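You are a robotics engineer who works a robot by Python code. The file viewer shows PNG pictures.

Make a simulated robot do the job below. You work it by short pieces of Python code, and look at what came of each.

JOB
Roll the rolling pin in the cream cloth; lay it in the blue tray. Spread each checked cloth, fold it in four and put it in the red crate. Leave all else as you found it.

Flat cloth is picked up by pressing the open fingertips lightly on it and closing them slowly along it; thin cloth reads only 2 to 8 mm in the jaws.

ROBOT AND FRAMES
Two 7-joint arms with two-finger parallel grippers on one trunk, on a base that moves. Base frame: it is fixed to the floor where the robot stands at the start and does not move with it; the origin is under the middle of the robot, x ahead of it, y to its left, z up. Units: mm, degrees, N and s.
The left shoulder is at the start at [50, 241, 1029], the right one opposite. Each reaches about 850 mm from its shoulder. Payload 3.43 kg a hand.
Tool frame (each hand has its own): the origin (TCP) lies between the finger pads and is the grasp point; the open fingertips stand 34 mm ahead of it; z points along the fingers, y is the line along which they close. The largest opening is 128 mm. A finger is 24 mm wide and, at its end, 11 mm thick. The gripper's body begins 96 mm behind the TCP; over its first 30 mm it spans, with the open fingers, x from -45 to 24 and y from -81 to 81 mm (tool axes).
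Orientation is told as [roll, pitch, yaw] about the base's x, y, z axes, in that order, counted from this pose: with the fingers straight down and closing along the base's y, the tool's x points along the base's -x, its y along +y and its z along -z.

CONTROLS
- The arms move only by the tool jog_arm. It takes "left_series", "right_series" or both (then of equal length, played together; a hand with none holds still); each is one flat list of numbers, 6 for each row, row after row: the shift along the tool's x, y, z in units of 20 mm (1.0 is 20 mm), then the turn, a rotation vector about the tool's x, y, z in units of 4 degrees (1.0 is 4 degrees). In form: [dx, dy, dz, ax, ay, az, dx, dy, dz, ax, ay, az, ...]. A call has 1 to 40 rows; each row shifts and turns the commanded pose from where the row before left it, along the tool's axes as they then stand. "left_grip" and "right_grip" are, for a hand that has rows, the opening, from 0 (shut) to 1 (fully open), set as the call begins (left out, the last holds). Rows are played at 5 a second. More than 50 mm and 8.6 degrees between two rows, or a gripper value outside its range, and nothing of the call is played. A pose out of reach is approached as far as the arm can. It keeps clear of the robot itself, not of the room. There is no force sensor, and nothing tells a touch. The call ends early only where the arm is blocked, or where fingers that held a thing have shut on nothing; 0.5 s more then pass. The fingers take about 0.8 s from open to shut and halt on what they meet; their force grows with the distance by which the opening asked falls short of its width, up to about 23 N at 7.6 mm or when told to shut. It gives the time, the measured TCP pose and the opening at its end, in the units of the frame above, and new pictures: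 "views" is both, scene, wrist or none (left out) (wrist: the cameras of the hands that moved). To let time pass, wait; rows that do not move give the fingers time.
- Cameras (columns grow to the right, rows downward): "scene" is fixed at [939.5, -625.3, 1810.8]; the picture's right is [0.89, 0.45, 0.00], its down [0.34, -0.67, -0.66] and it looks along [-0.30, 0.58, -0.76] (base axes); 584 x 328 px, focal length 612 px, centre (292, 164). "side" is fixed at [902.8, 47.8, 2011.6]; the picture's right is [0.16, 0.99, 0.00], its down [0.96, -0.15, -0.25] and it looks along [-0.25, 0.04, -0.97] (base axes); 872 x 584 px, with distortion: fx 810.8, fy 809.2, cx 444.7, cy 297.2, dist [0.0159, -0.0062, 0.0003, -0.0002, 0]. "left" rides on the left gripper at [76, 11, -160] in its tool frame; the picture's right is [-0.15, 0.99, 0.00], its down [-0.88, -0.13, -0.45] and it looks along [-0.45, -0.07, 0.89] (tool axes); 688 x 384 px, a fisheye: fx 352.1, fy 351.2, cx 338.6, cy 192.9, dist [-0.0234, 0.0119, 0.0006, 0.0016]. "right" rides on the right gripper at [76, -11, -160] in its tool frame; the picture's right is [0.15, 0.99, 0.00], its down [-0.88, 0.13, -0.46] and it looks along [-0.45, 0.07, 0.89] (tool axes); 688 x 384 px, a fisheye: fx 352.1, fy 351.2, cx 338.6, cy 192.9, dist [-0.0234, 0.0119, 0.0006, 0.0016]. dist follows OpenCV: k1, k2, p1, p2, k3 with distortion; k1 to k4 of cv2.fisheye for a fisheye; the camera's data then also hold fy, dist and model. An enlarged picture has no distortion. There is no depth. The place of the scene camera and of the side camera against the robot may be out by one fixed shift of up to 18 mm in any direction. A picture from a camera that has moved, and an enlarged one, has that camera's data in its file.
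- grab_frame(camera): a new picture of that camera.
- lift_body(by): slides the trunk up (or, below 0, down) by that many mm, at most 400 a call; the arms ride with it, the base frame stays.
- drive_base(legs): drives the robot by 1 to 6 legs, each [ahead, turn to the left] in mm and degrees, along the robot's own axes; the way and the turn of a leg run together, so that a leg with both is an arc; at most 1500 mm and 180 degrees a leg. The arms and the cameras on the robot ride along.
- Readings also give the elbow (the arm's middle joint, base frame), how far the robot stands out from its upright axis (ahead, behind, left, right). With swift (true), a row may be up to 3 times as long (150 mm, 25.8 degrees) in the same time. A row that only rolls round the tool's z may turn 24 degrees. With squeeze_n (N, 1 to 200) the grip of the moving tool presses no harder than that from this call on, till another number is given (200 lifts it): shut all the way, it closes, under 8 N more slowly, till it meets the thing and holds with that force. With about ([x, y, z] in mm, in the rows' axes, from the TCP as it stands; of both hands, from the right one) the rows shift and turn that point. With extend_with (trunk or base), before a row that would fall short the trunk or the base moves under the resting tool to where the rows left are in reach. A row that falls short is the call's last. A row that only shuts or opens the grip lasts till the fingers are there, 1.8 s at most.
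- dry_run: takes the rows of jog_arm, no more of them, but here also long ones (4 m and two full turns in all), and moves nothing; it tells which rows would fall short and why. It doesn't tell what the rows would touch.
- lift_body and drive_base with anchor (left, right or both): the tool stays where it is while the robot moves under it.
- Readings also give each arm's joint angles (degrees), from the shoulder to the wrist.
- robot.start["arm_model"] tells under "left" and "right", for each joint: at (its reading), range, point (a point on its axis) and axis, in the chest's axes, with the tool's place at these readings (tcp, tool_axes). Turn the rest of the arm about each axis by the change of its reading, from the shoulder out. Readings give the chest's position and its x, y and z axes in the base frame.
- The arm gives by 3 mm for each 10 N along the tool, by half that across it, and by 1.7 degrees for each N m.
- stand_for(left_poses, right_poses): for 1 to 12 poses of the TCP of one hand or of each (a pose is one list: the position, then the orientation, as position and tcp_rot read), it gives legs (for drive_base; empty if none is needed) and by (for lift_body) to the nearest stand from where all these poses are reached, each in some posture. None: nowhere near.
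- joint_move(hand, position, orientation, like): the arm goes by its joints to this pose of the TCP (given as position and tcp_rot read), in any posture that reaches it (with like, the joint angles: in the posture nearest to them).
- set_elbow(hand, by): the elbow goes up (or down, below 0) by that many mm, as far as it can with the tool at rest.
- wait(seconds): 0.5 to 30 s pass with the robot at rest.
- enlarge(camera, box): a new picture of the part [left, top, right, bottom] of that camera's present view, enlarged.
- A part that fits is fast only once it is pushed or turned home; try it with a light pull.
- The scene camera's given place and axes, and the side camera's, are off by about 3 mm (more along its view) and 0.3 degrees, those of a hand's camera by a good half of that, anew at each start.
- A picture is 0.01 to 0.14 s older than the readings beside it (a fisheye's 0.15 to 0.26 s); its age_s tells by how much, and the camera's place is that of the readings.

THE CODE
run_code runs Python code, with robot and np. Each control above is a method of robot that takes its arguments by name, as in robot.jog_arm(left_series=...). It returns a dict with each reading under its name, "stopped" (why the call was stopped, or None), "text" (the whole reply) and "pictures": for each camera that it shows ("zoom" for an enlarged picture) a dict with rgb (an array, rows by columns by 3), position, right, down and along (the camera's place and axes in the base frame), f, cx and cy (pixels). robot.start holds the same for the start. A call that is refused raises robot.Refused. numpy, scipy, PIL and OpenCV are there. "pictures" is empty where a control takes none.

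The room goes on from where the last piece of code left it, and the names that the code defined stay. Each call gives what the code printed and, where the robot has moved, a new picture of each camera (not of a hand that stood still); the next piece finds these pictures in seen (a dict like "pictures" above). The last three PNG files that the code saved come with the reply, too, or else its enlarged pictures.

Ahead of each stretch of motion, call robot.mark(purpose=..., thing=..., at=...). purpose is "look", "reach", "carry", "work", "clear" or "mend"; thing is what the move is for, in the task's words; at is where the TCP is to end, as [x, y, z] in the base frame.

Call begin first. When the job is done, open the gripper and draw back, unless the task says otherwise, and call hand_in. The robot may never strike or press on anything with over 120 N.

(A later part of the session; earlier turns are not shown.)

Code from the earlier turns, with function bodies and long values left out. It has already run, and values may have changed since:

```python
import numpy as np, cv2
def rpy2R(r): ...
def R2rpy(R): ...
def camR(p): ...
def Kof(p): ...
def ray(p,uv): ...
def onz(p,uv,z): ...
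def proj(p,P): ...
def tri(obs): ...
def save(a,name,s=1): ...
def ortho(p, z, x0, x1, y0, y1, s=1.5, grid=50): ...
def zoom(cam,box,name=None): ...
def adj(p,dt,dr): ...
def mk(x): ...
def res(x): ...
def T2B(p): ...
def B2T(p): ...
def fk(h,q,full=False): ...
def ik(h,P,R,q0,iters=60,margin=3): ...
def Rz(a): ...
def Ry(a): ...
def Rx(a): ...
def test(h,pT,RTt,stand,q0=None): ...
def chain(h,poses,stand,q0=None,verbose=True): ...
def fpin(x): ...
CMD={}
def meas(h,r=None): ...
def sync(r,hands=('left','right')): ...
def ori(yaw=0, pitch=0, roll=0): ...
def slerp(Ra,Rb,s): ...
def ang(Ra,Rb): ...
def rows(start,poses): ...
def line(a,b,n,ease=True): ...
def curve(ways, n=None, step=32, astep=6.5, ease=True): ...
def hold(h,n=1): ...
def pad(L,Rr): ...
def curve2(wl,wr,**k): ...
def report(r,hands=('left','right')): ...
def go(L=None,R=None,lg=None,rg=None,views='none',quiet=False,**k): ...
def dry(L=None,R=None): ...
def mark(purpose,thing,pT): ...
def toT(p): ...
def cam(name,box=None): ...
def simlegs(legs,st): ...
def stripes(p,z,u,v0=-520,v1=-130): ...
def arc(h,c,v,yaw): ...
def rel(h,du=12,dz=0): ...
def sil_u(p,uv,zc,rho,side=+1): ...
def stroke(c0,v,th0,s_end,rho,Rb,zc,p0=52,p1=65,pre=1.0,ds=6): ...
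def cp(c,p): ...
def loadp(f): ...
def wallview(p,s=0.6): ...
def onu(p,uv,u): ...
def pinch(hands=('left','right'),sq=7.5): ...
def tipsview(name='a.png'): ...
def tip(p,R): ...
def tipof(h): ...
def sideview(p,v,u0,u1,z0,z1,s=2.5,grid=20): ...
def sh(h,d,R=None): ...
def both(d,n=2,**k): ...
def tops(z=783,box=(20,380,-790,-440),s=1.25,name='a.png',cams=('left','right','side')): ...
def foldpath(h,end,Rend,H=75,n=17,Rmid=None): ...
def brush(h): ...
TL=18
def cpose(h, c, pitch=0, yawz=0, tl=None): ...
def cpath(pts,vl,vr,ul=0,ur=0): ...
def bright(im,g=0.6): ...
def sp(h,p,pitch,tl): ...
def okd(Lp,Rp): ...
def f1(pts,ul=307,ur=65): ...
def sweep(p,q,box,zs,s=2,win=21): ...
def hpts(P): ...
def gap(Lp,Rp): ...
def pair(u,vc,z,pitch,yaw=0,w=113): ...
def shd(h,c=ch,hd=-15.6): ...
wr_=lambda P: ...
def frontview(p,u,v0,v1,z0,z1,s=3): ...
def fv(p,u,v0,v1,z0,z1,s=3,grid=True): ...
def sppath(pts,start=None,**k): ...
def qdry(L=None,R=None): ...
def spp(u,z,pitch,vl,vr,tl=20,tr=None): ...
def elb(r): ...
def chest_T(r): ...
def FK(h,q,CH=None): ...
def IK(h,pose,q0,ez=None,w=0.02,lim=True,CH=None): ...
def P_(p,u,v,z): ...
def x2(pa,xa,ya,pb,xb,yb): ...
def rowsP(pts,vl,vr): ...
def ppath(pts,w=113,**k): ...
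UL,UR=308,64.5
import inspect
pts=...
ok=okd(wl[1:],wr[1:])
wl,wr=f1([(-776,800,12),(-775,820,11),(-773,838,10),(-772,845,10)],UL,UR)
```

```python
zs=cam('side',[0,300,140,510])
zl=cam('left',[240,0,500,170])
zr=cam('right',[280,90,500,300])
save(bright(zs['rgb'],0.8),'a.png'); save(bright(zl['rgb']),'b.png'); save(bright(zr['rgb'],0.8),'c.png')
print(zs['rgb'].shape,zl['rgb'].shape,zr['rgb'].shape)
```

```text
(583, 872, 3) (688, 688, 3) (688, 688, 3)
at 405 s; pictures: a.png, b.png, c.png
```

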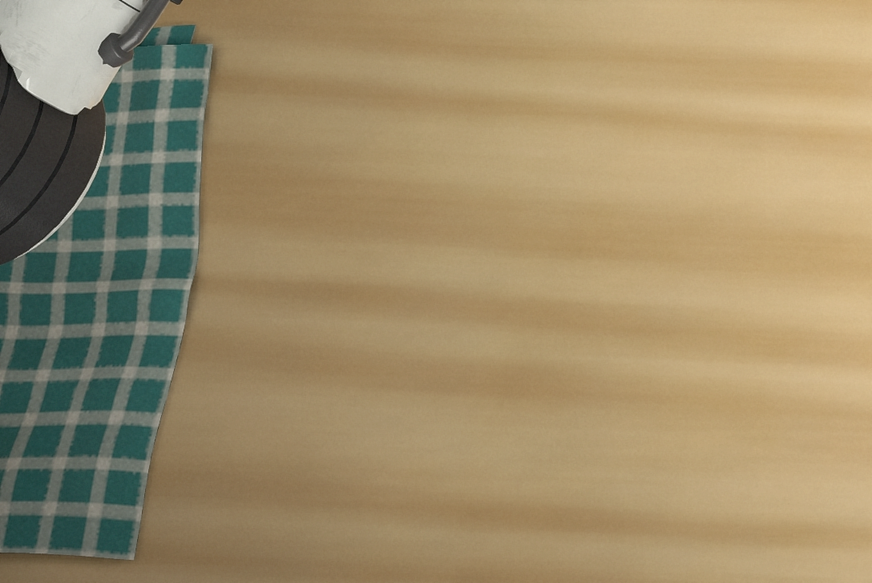

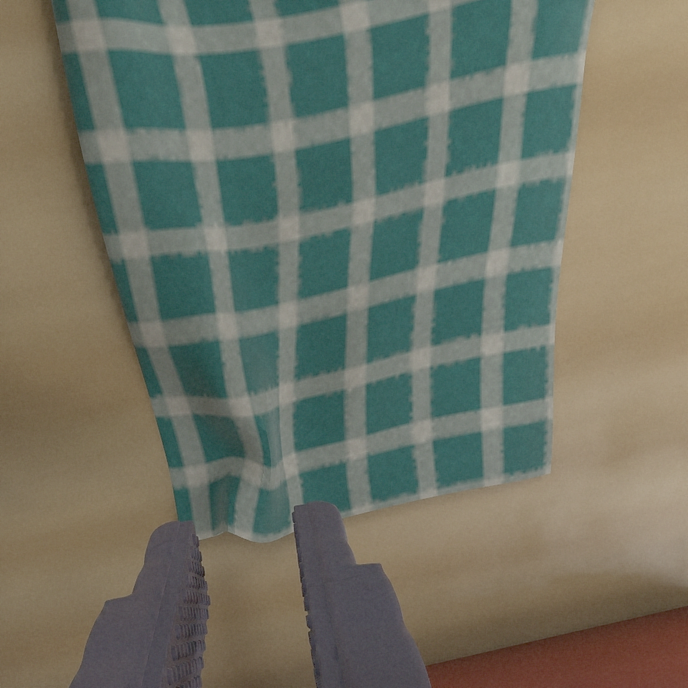

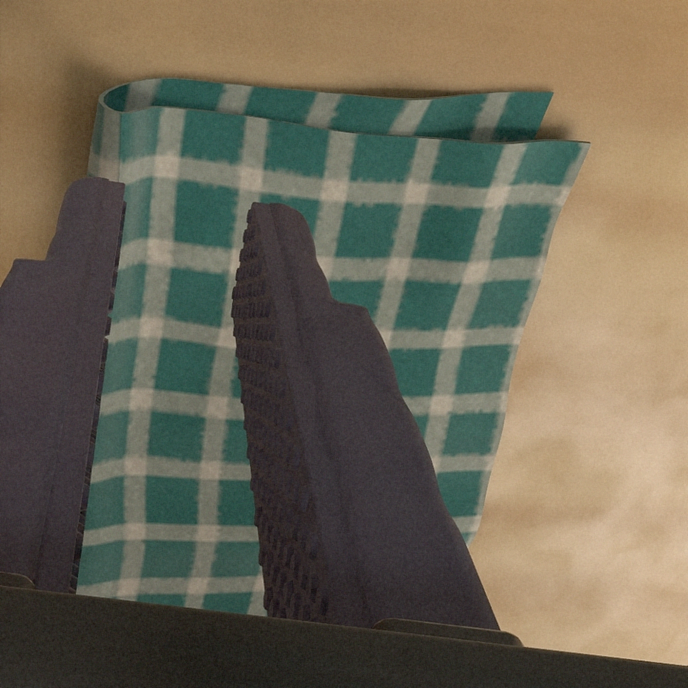

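```python
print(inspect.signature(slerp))
def prof(p,z,v,u0=30,u1=340,wv=4):
    us=np.arange(u0,u1,0.5); acc=np.zeros(len(us))
    for dv in np.linspace(-wv,wv,5):
        P=np.c_[us,np.full(len(us),v+dv),np.full(len(us),z)]
        q=np.array(proj(p,P)); im=p['rgb'][:,:,0].astype(np.float32)
        acc+=cv2.remap(im,q[:,0].astype(np.float32)[None],q[:,1].astype(np.float32)[None],cv2.INTER_LINEAR)[0]
    return us,acc/5
from scipy.signal import find_peaks
from scipy.ndimage import gaussian_filter1d
def stripes(p,z,v,**k):
    us,a=prof(p,z,v,**k); a=gaussian_filter1d(a,3); i,_=find_peaks(a,prominence=12,distance=30); return np.round(us[i],1)
for v in (-657,-680,-704): print('side',v,stripes(zs,786,v))
for v in (-680,-750,-772): print('left',v,stripes(zl,786,v,u0=160)); print('right',v,stripes(zr,786,v,u1=230))
def swing2(uL,vL,uR,vR,z=802,yaw=0):
    Lt=cpose('left',(uL,vL,z),yawz=yaw); Rt=cpose('right',(uR,vR,z),yawz=yaw)
    tl0,tr0=tipof('left'),tipof('right')
    L=[CMD['left'],tip((tl0[0]-25,0.5*(tl0[1]+vL)+25,z+42),slerp(CMD['left'][1],Lt[1],0.5)),tip((uL+30,vL+12,z+25),slerp(CMD['left'][1],Lt[1],0.9)),Lt]
    R=[CMD['right'],tip((tr0[0]+25,0.5*(tr0[1]+vR)-12,z+42),slerp(CMD['right'][1],Rt[1],0.5)),tip((uR-30,vR-8,z+25),slerp(CMD['right'][1],Rt[1],0.9)),Rt]
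    return curve2(L,R,astep=6.3)
Lp,Rp=swing2(184.5,-678,184.5,-789)
print(len(Lp),gap(Lp,Rp)); print(qdry(Lp,Rp))
```

```text
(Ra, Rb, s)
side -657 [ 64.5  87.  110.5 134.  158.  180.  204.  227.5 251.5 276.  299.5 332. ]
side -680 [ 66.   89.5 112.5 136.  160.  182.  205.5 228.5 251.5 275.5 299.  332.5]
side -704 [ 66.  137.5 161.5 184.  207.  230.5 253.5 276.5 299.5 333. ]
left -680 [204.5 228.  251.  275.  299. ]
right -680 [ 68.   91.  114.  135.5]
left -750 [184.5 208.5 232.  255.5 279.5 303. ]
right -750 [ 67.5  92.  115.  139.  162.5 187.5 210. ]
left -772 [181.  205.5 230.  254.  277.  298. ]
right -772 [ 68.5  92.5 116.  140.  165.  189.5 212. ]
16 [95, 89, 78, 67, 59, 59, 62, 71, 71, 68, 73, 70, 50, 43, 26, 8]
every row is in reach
at 405 s; pictures: scene, side
```

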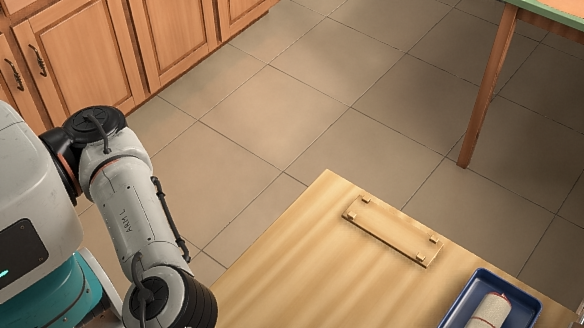

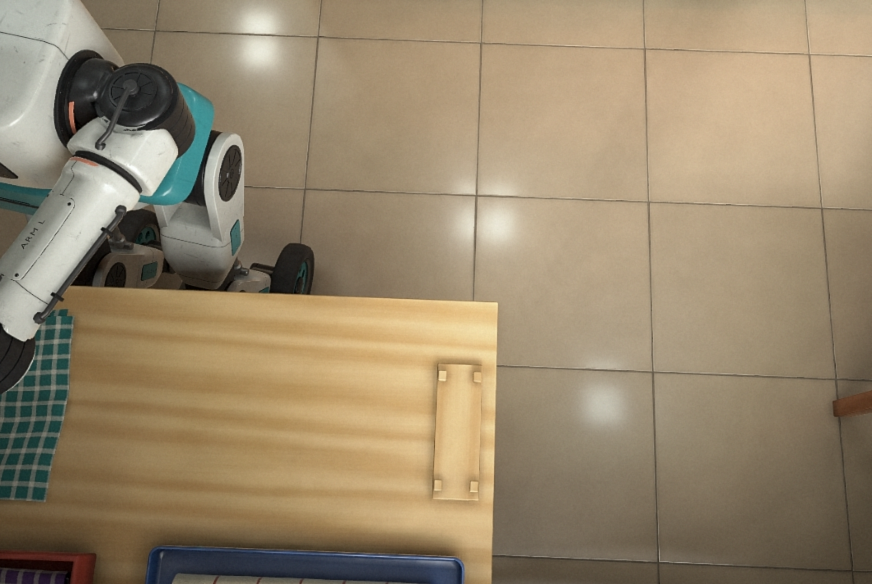

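```python
Lp,Rp=swing2(184.5,-678,187.5,-789)
if okd(Lp,Rp):
    mark('reach','teal checked cloth',Lp[-1][0])
    r=go(Lp,Rp,lg=60,rg=60)
    print(elb(r))
    pa=cam('left',[220,40,470,260]); pb=cam('right',[220,40,470,260])
    save(np.hstack([ortho(bright(pa['rgb']) if False else pa,786,100,270,-830,-610,s=3,grid=50),ortho(pb,786,100,270,-830,-610,s=3,grid=50)]),'a.png')
    for v in (-660,-680,-700): print('left',v,stripes(pa,786,v,u0=100,u1=280))
    for v in (-750,-772): print('right',v,stripes(pb,787,v,u0=100,u1=280))
```

```text
every row is in reach
left T [ 183.7 -676.1  839.2] err [-0.8  2.8  1.2] aerr 0.1 w 60.5 q [105, 30, -124, 117, -91, 43, 5]
right T [ 187.2 -788.7  837.9] err [-0.3 -0.6 -0.1] aerr 0.3 w 59.9 q [76, 36, -89, 106, -94, 71, -32]
t 409.2 stopped None chest [-204.4 -657.6 1149.9]
{'left': array([ 181., -341., 1211.]), 'right': array([   22., -1112.,  1086.])}
left -660 [109.5 158.  181.  204.  225.5 276.5]
left -680 [112.5 159.5 183.  205.5 252.  273.5]
left -700 [115.  137.  161.5 184.5 207.  231.  253. ]
right -750 [118.5 142.  165.5 189.  212.5 236.5 261.5]
right -772 [113.5 138.  162.5 187.  211.5 236.5 261.5]
at 409 s; pictures: scene, right, left, side, a.png
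```

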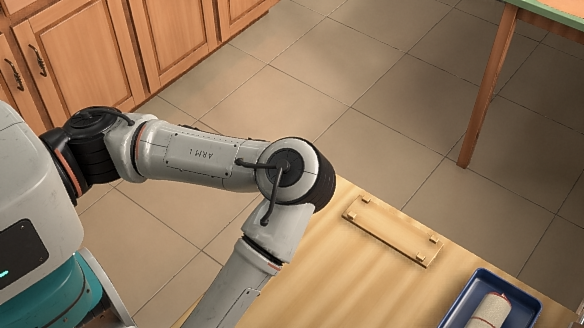

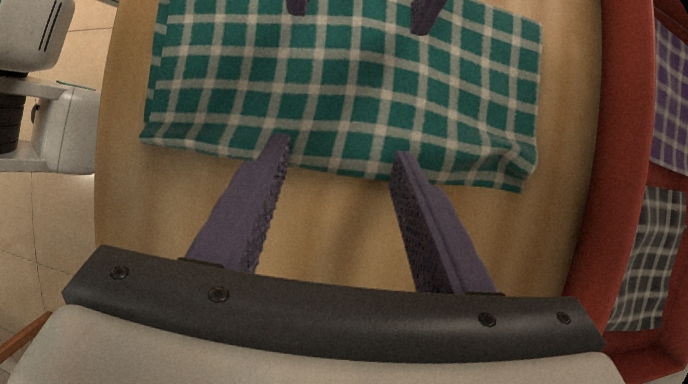

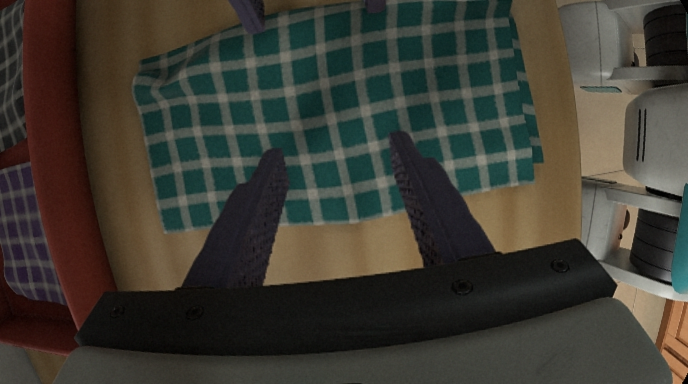

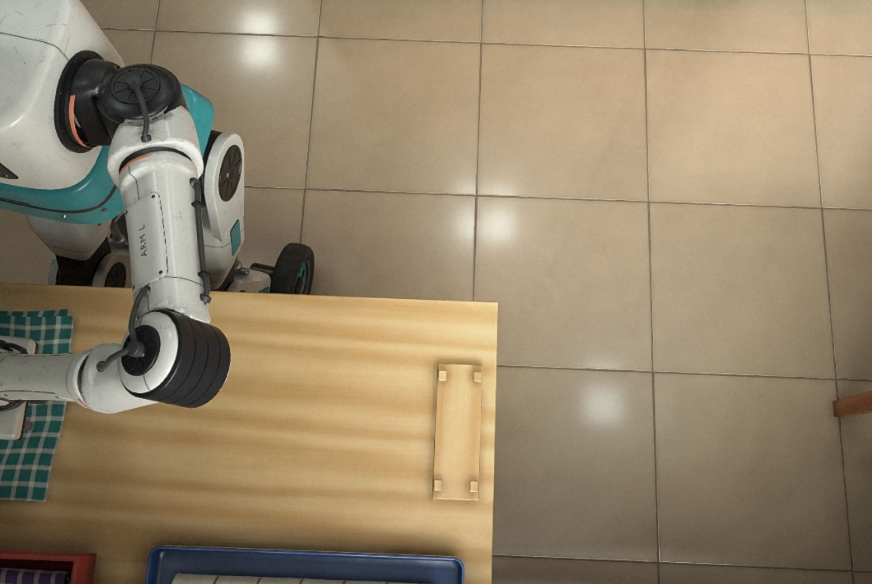

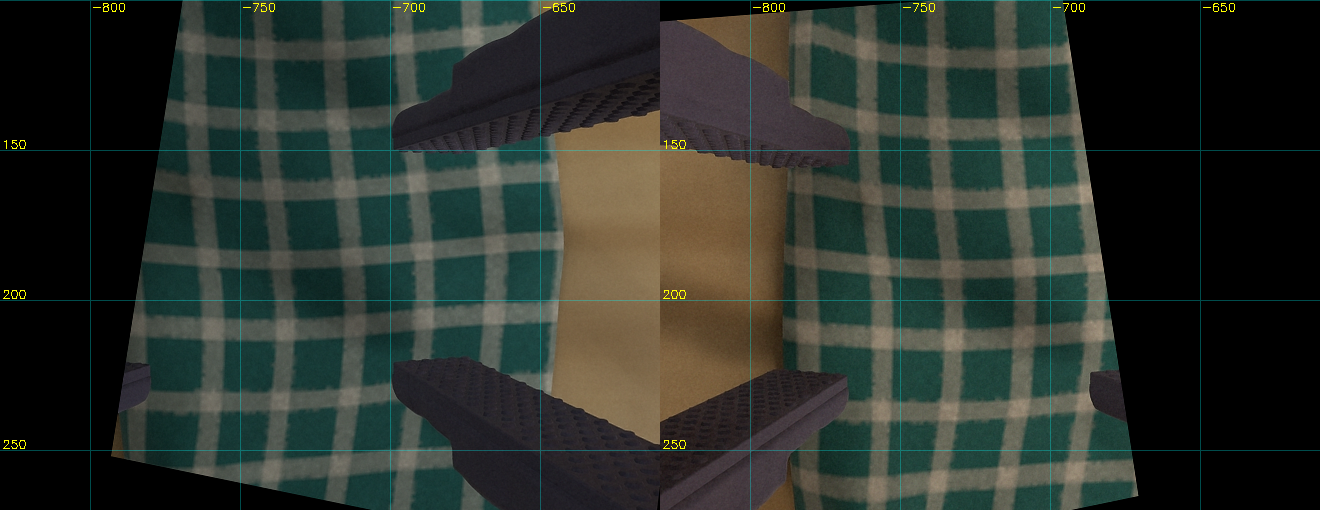

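```python
Lt=cpose('left',(185.5,-677.5,779.6)); Rt=cpose('right',(189,-787,780.3))
r=go(line(CMD['left'],Lt,4),line(CMD['right'],Rt,4))
r=go(hold('left'),hold('right'),lg=0,rg=0,squeeze_n=7.5)
pa=cam('left',[220,40,470,260]); pb=cam('right',[220,40,470,260])
save(np.hstack([bright(pa['rgb']),bright(pb['rgb'])]),'a.png')
```

```text
left T [ 185.3 -675.5  818.2] err [-0.2  2.9  2.6] aerr 0.1 w 60.5 q [102, 29, -126, 115, -94, 41, 5]
right T [ 188.9 -786.9  817.4] err [-0.1 -0.9  1.1] aerr 0.3 w 59.9 q [74, 35, -90, 104, -96, 69, -33]
t 410.4 stopped None chest [-204.8 -657.4 1150.1]
left T [ 186.  -675.8  818.2] err [0.5 2.7 2.6] aerr 0.4 w 3.5 q [103, 29, -126, 115, -94, 41, 5]
right T [ 188.2 -786.7  817.4] err [-0.8 -0.6  1.1] aerr 0.1 w 10.8 q [74, 35, -90, 105, -96, 69, -32]
t 415.1 stopped None chest [-204.5 -657.4 1150.6]
at 415 s; pictures: scene, right, left, side, a.png
```

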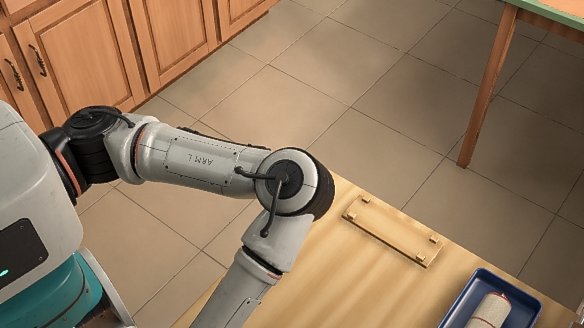

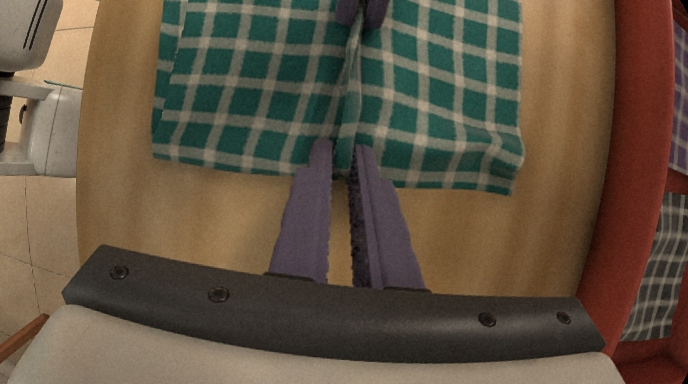

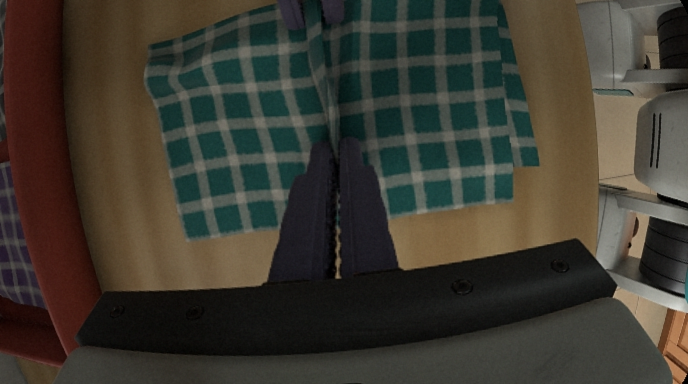

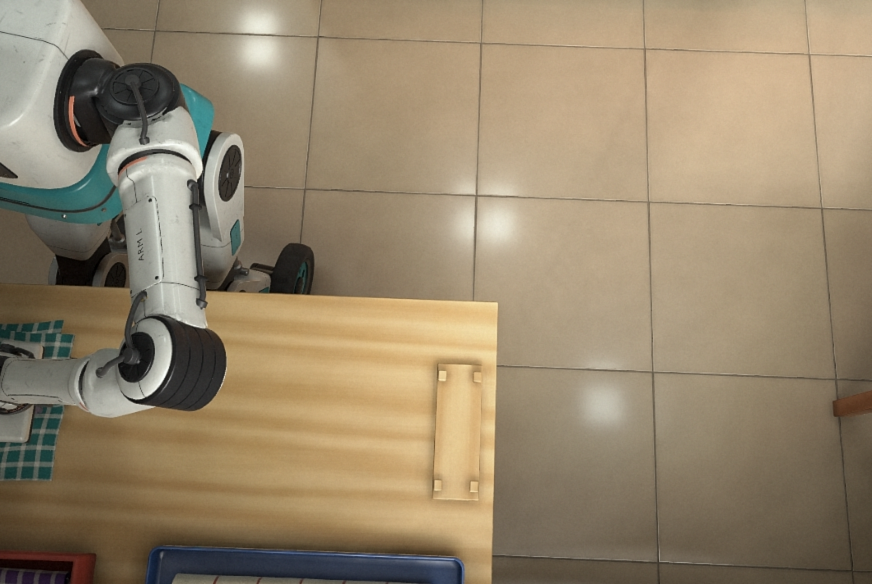

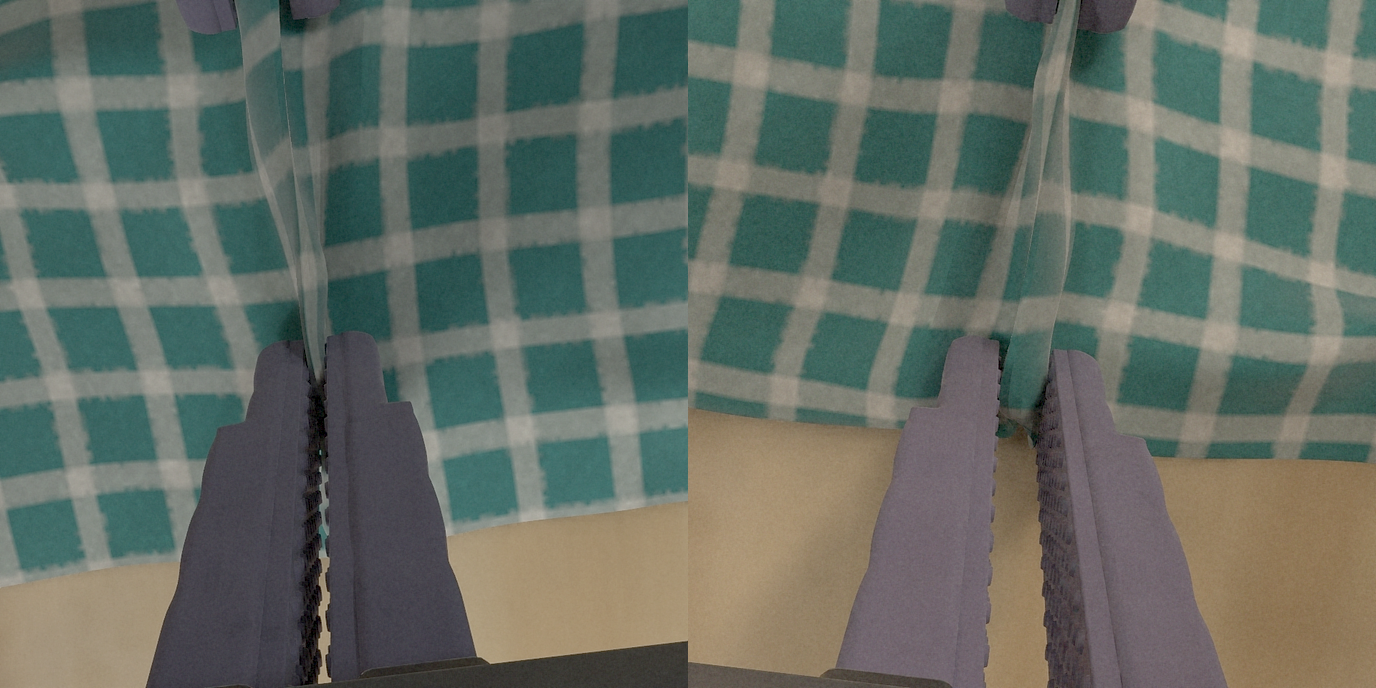

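```python
vc=-732.2; W=109.5
yaw0=np.degrees(np.arctan2(3.5,109.5))
Lc=[CMD['left'],cpose('left',(185.5,-677.5,792)),cpose('left',(186,-677.5,808))]
Rc=[CMD['right'],cpose('right',(189,-787,792)),cpose('right',(189,-787,808.5))]
Lp,Rp=curve2(Lc,Rc,n=5)
mark('work','teal checked cloth',Lp[-1][0])
r=go(Lp,Rp)
pa=cam('left',[120,0,580,260]); pb=cam('right',[120,0,580,260]); zs=cam('side',[0,300,140,510])
save(np.hstack([bright(pa['rgb']),bright(pb['rgb'])]),'a.png'); save(bright(zs['rgb'],0.8)[:,:400],'b.png')
```

```text
left T [ 185.3 -675.2  844.8] err [-0.7  3.2  0.8] aerr 0.3 w 3.8 q [106, 30, -124, 117, -90, 44, 4]
right T [ 188.4 -786.9  844.9] err [-0.6 -0.9  0.4] aerr 0.1 w 10.8 q [78, 35, -90, 106, -92, 71, -31]
t 416.5 stopped None chest [-204.2 -657.3 1149.2]
at 417 s; pictures: scene, right, left, side, a.png, b.png
```

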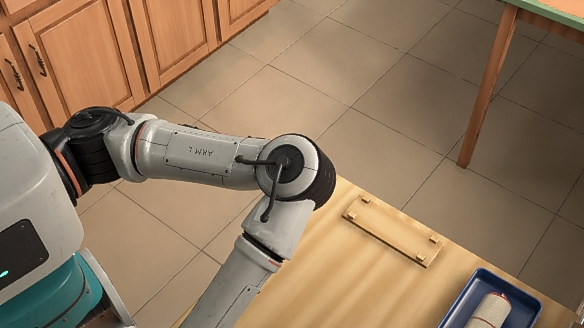

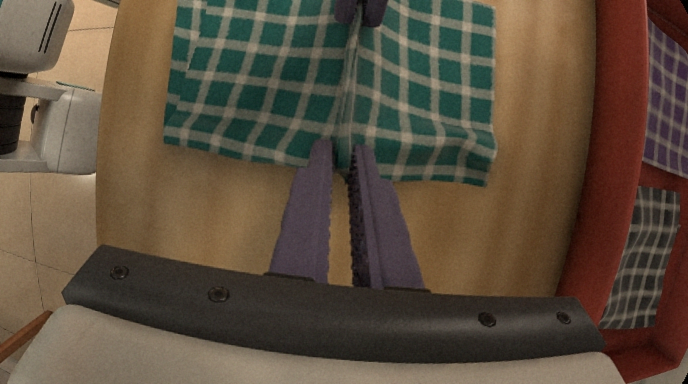

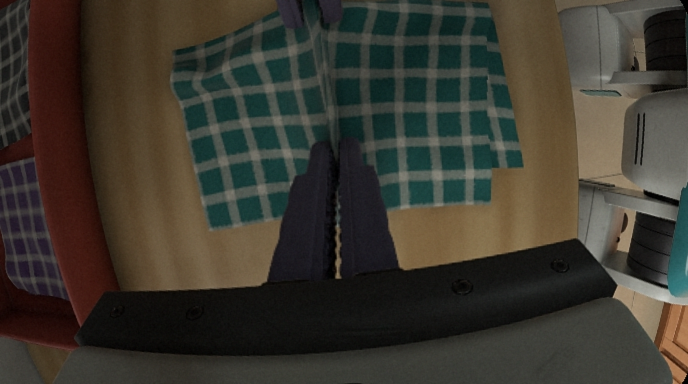

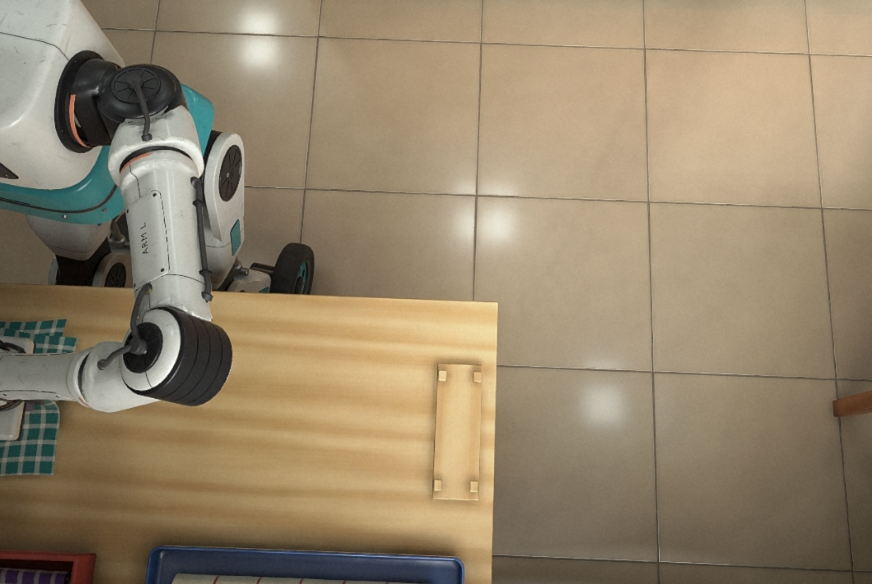

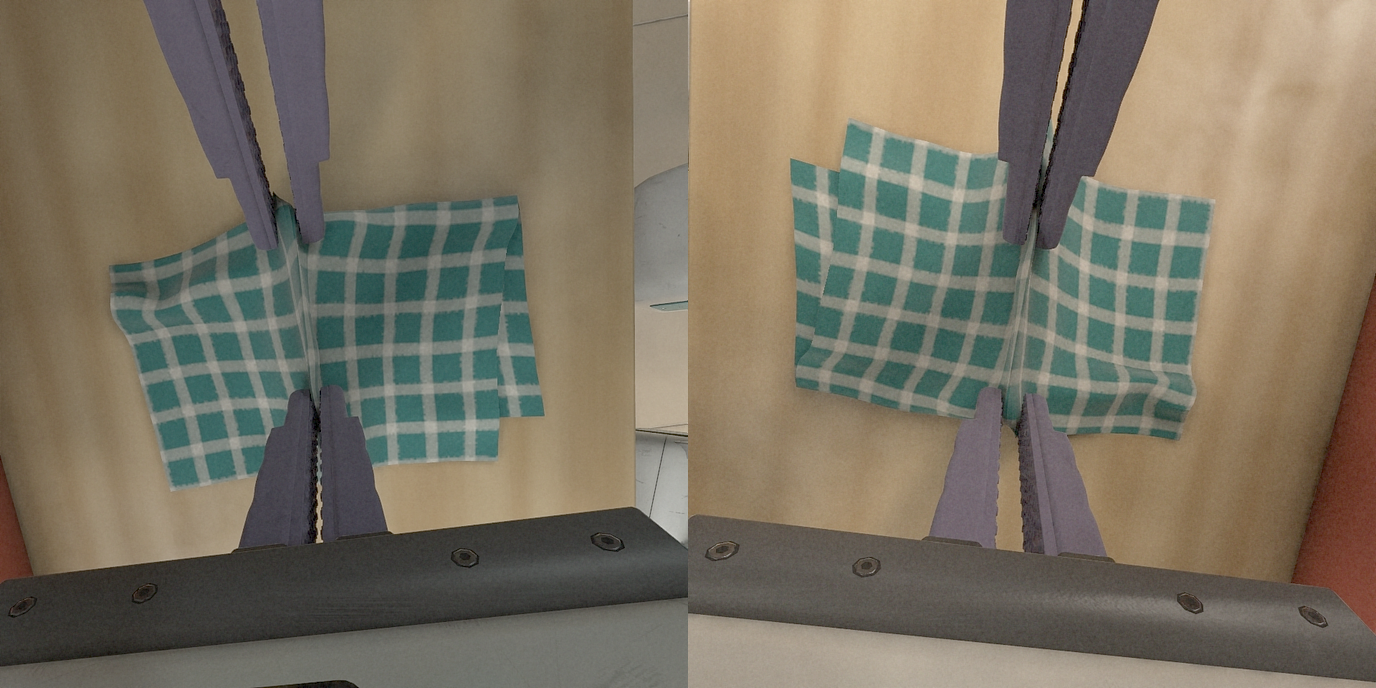

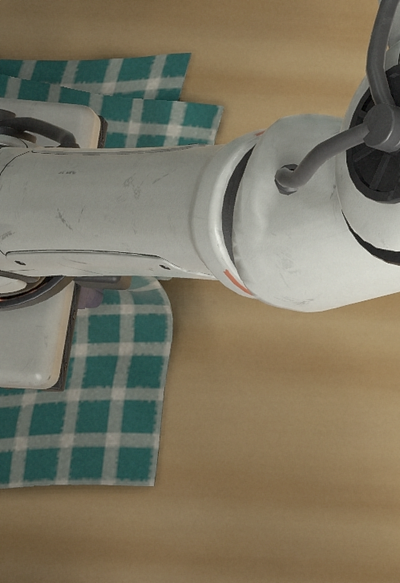

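```python
z1=cam('side',[0,385,90,445]); print(np.round(z1['position']))
z2=cam('left',[290,150,390,290]); z3=cam('right',[310,0,410,80])
save(bright(z1['rgb'],0.6),'a.png'); save(np.hstack([bright(z2['rgb'],0.5),bright(z3['rgb'],0.5)]),'b.png')
save(np.hstack([ortho(p,783,30,340,-830,-610,s=2,grid=50) for p in (pa,pb,zs)]),'c.png')
```

```text
[ 311.  -72. 1999.]
at 417 s; pictures: a.png, b.png, c.png
```

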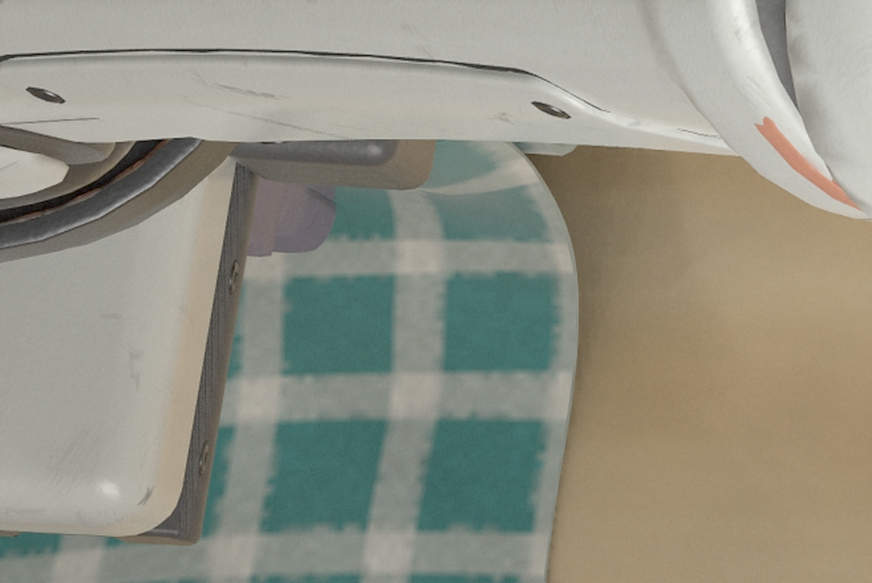

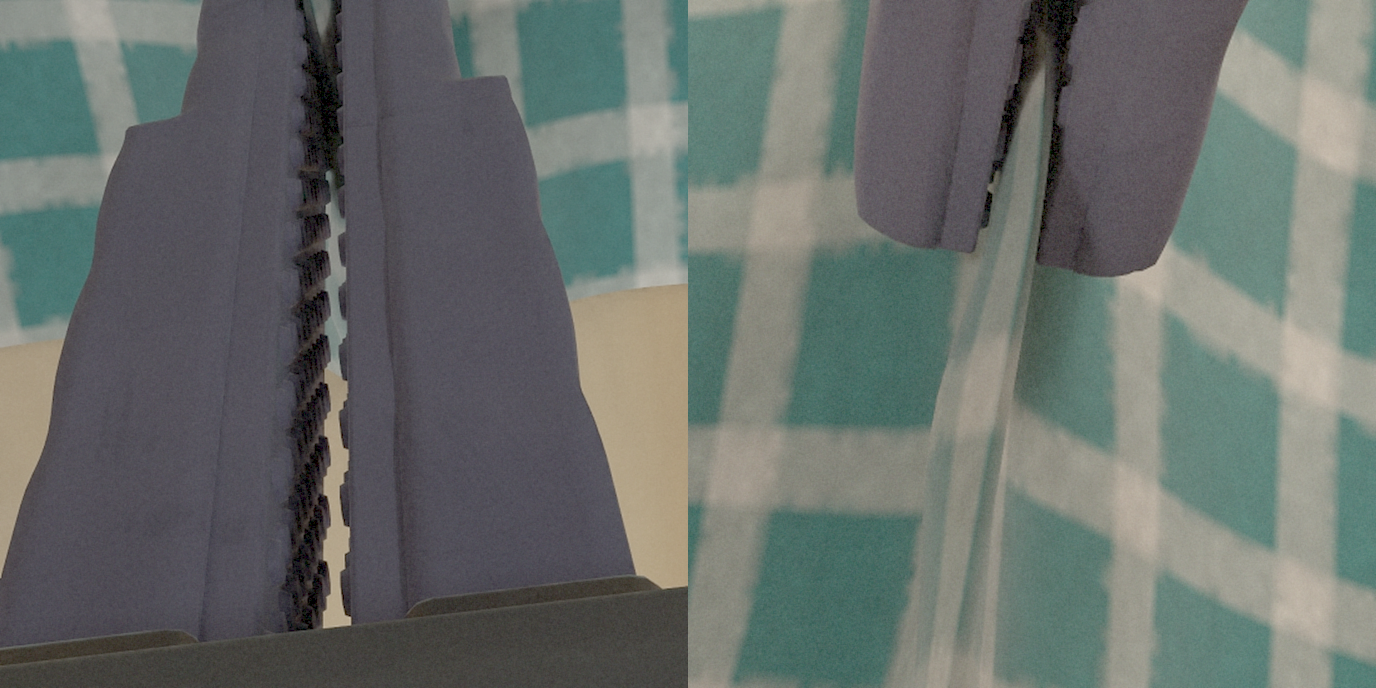

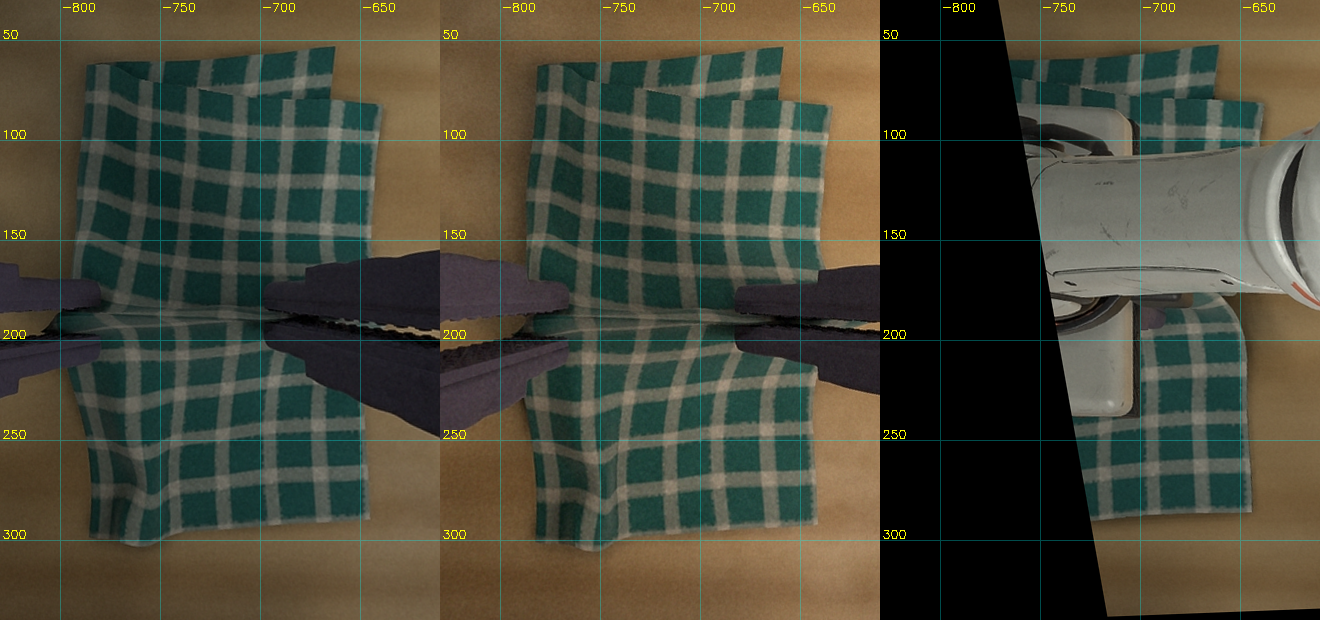

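```python
Lp,Rp=curve2([CMD['left'],cpose('left',(186,-677.5,828))],[CMD['right'],cpose('right',(189,-787,828.5))],n=3)
r=go(Lp,Rp)
pa=cam('left',[120,0,580,260]); pb=cam('right',[120,0,580,260]); zs=cam('side',[0,300,140,510])
save(np.hstack([bright(pa['rgb']),bright(pb['rgb'])]),'a.png')
save(np.hstack([ortho(p,783,30,340,-830,-610,s=2,grid=50) for p in (pa,pb,zs)]),'c.png')
```

```text
left T [ 185.7 -675.6  865.2] err [-0.3  2.8  1.2] aerr 0.4 w 3.8 q [109, 31, -123, 118, -86, 45, 3]
right T [ 188.2 -786.9  864.6] err [-0.8 -0.8  0.1] aerr 0.1 w 10.8 q [79, 36, -88, 107, -91, 73, -30]
t 417.5 stopped None chest [-204.2 -657.6 1149.4]
at 418 s; pictures: scene, right, left, side, a.png, c.png
```

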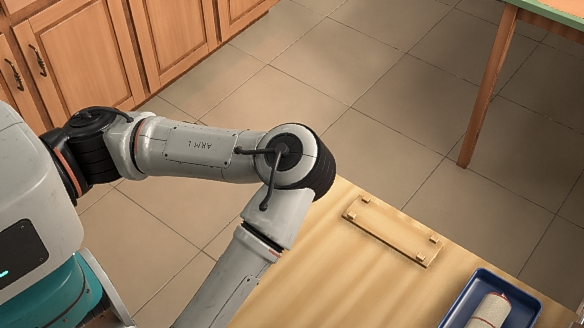

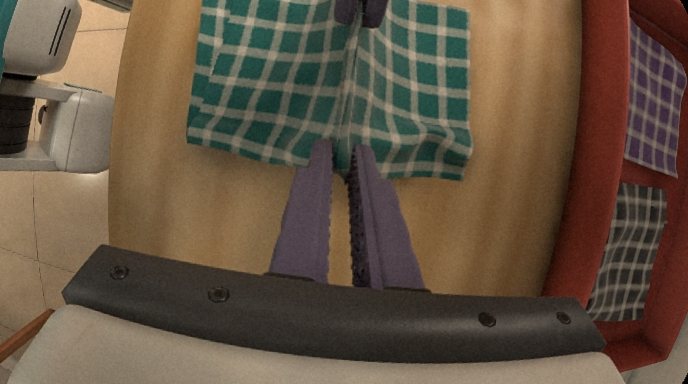

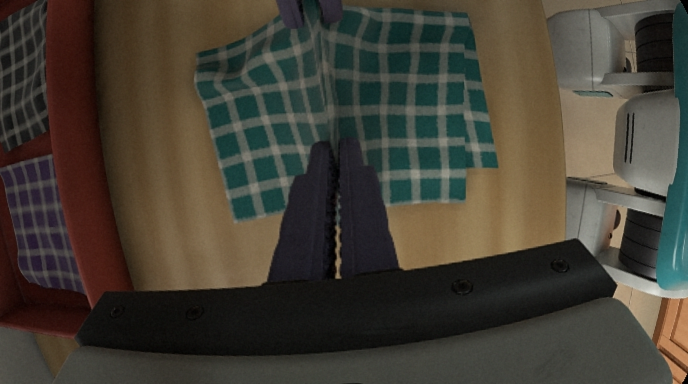

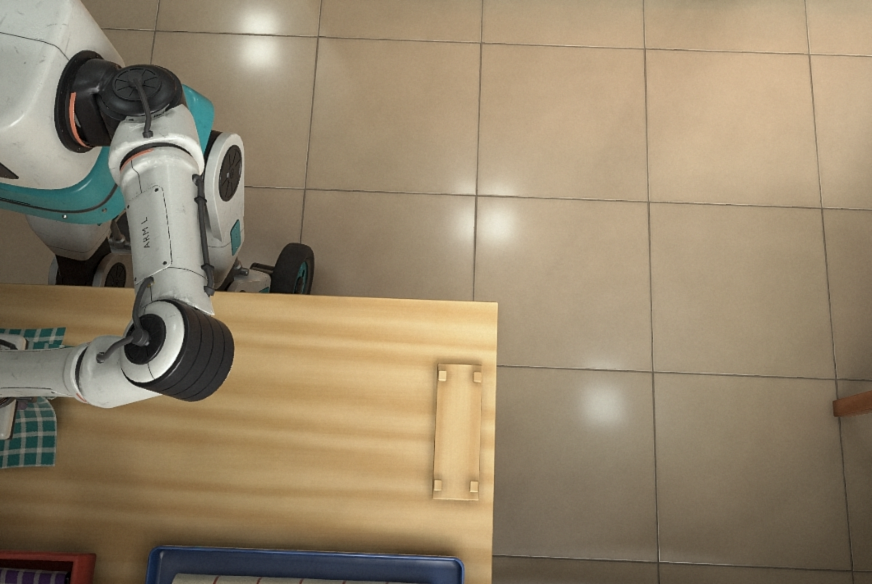

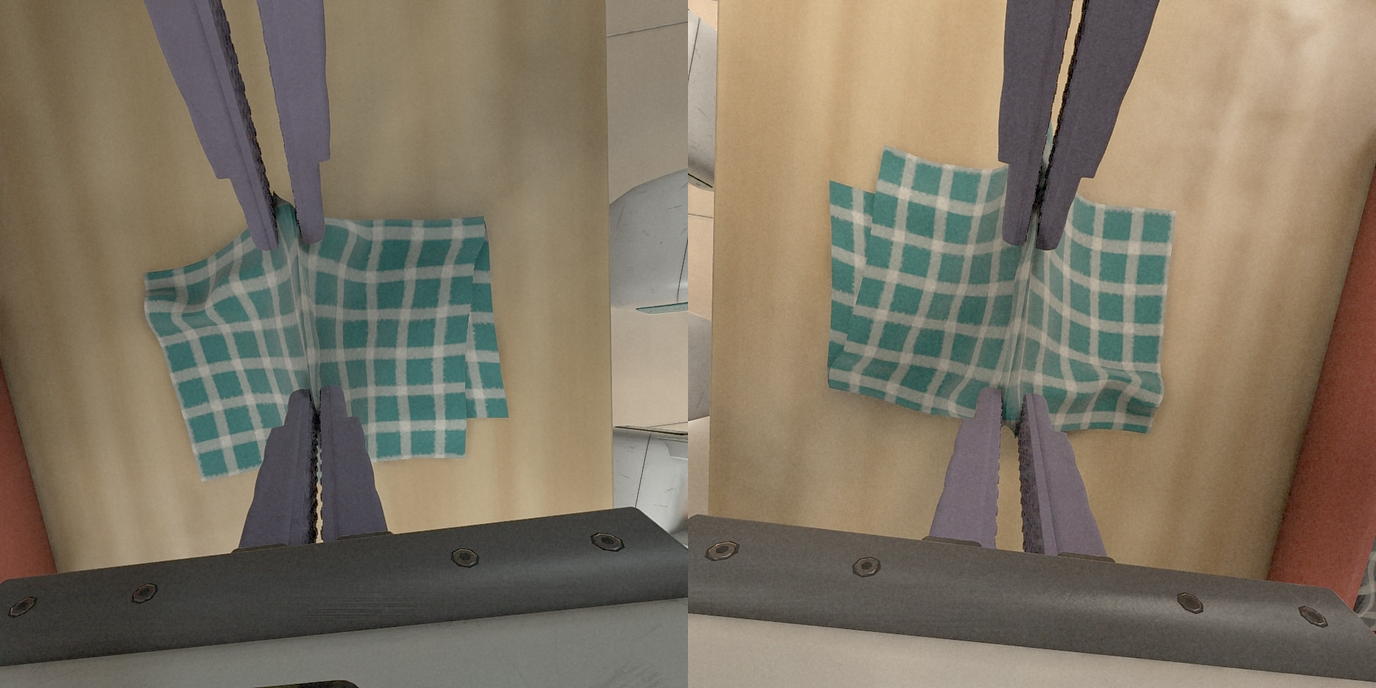

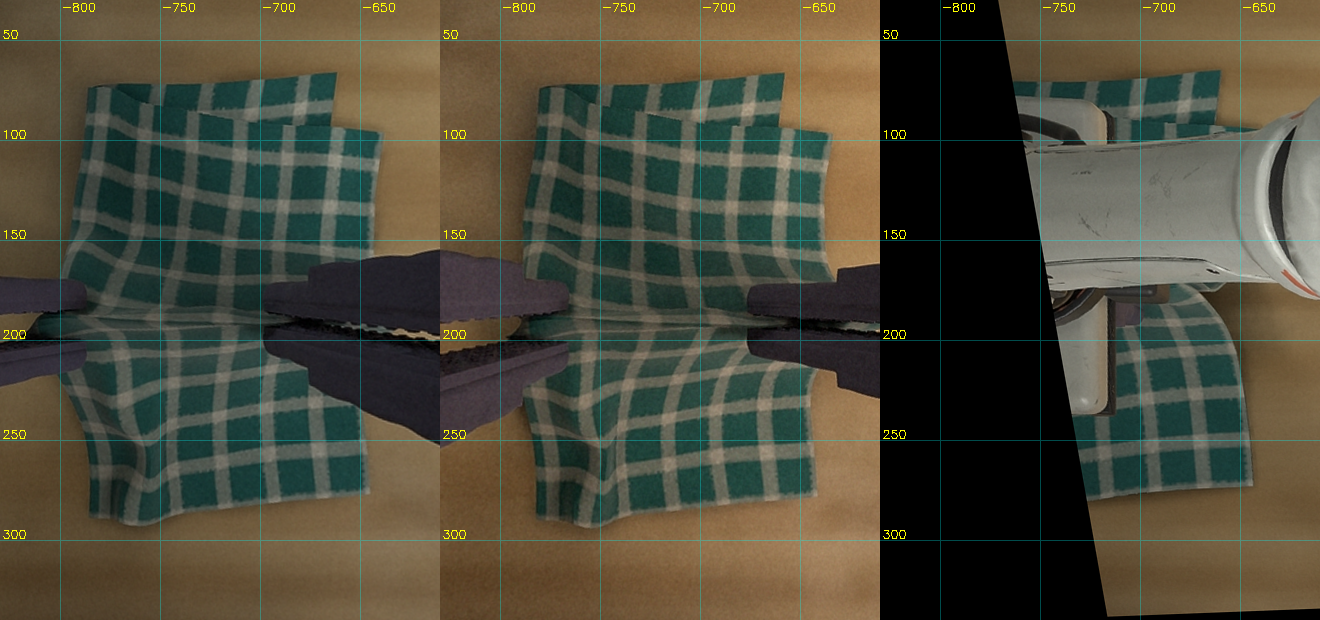

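```python
Lp,Rp=curve2([CMD['left'],cpose('left',(188,-677.5,855)),cpose('left',(194,-677.5,885),1.5)],[CMD['right'],cpose('right',(190,-787,855)),cpose('right',(195.5,-787,885),1.5)],n=5)
r=go(Lp,Rp)
pa=cam('left',[120,0,580,260]); pb=cam('right',[120,0,580,260]); zs=cam('side',[0,300,140,510])
save(np.hstack([bright(pa['rgb']),bright(pb['rgb'])]),'a.png')
save(bright(zs['rgb'],0.8)[:,:400],'b.png')
```

```text
left T [ 193.5 -675.9  921.9] err [0.4 2.5 0.9] aerr 0.4 w 3.8 q [114, 33, -118, 118, -79, 51, -1]
right T [ 194.1 -787.1  921.7] err [-0.5 -1.   0.7] aerr 0.3 w 10.8 q [85, 36, -84, 108, -86, 78, -29]
t 419.0 stopped None chest [-204.2 -657.6 1149.4]
at 419 s; pictures: scene, right, left, side, a.png, b.png
```

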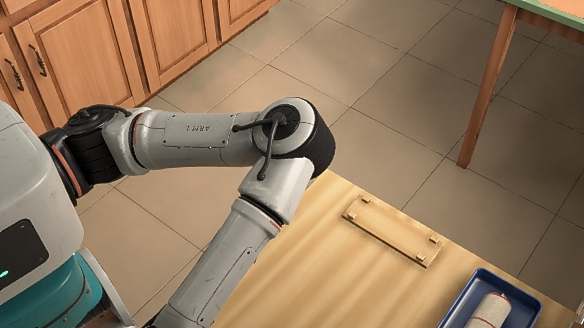

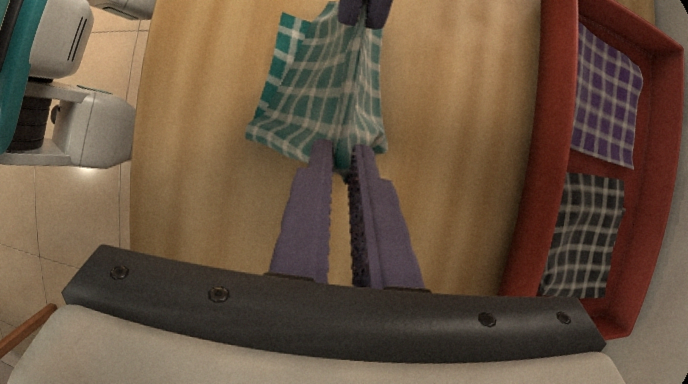

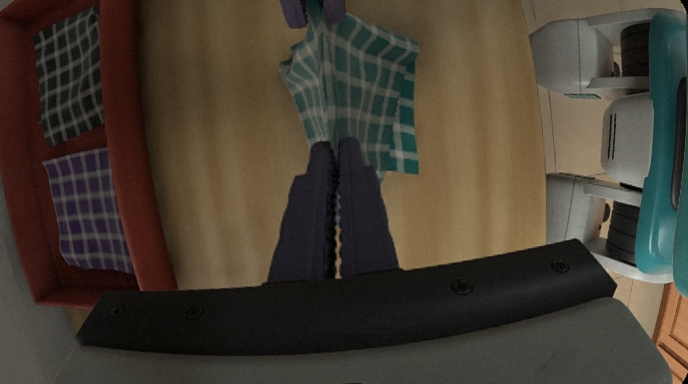

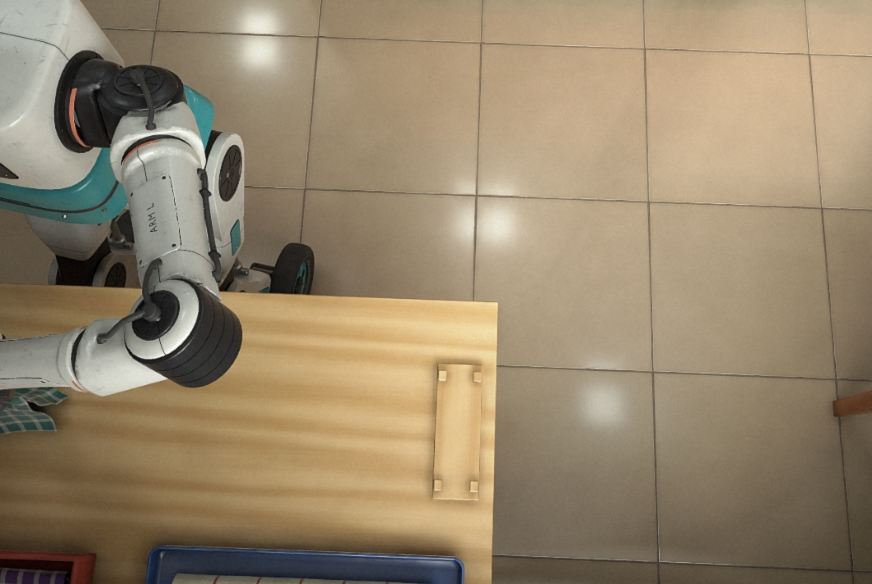

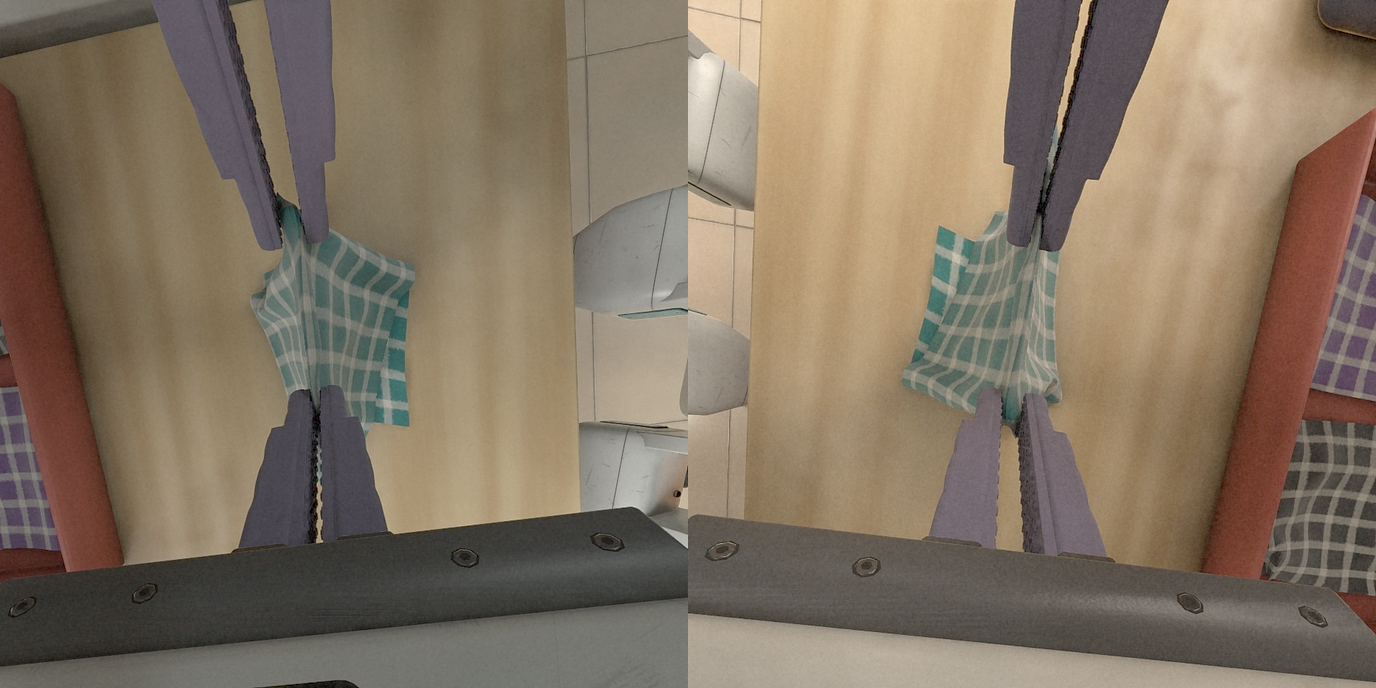

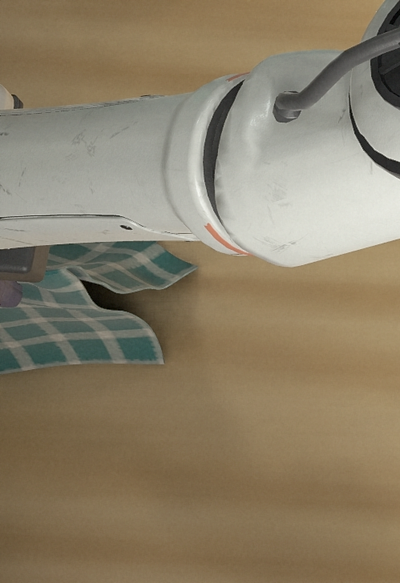

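```python
vc=-732.2; W=109.5
Lp,Rp=ppath([(220,vc-2,925,5,0),(268,vc-12,968,11,-2)],w=W)
print(gap(Lp,Rp))
if okd(Lp,Rp):
    mark('carry','teal checked cloth',Lp[-1][0])
    r=go(Lp,Rp)
    pa=cam('left',[150,0,520,260]); pb=cam('right',[150,0,520,260]); zs=cam('side',[0,360,110,510])
    save(np.hstack([bright(pa['rgb']),bright(pb['rgb'])]),'a.png')
    save(bright(zs['rgb'],0.8)[:,:500],'b.png')
```

```text
[7, 7, 7, 7]
every row is in reach
left T [ 263.8 -687.9 1004.2] err [0.8 2.2 0.8] aerr 0.3 w 3.8 q [120, 32, -112, 108, -74, 58, -12]
right T [ 258.7 -799.1 1004. ] err [-0.6 -1.3  0.6] aerr 0.3 w 10.8 q [92, 34, -79, 101, -86, 80, -33]
t 420.3 stopped None chest [-204.3 -657.4 1149.2]
at 421 s; pictures: scene, right, left, side, a.png, b.png
```

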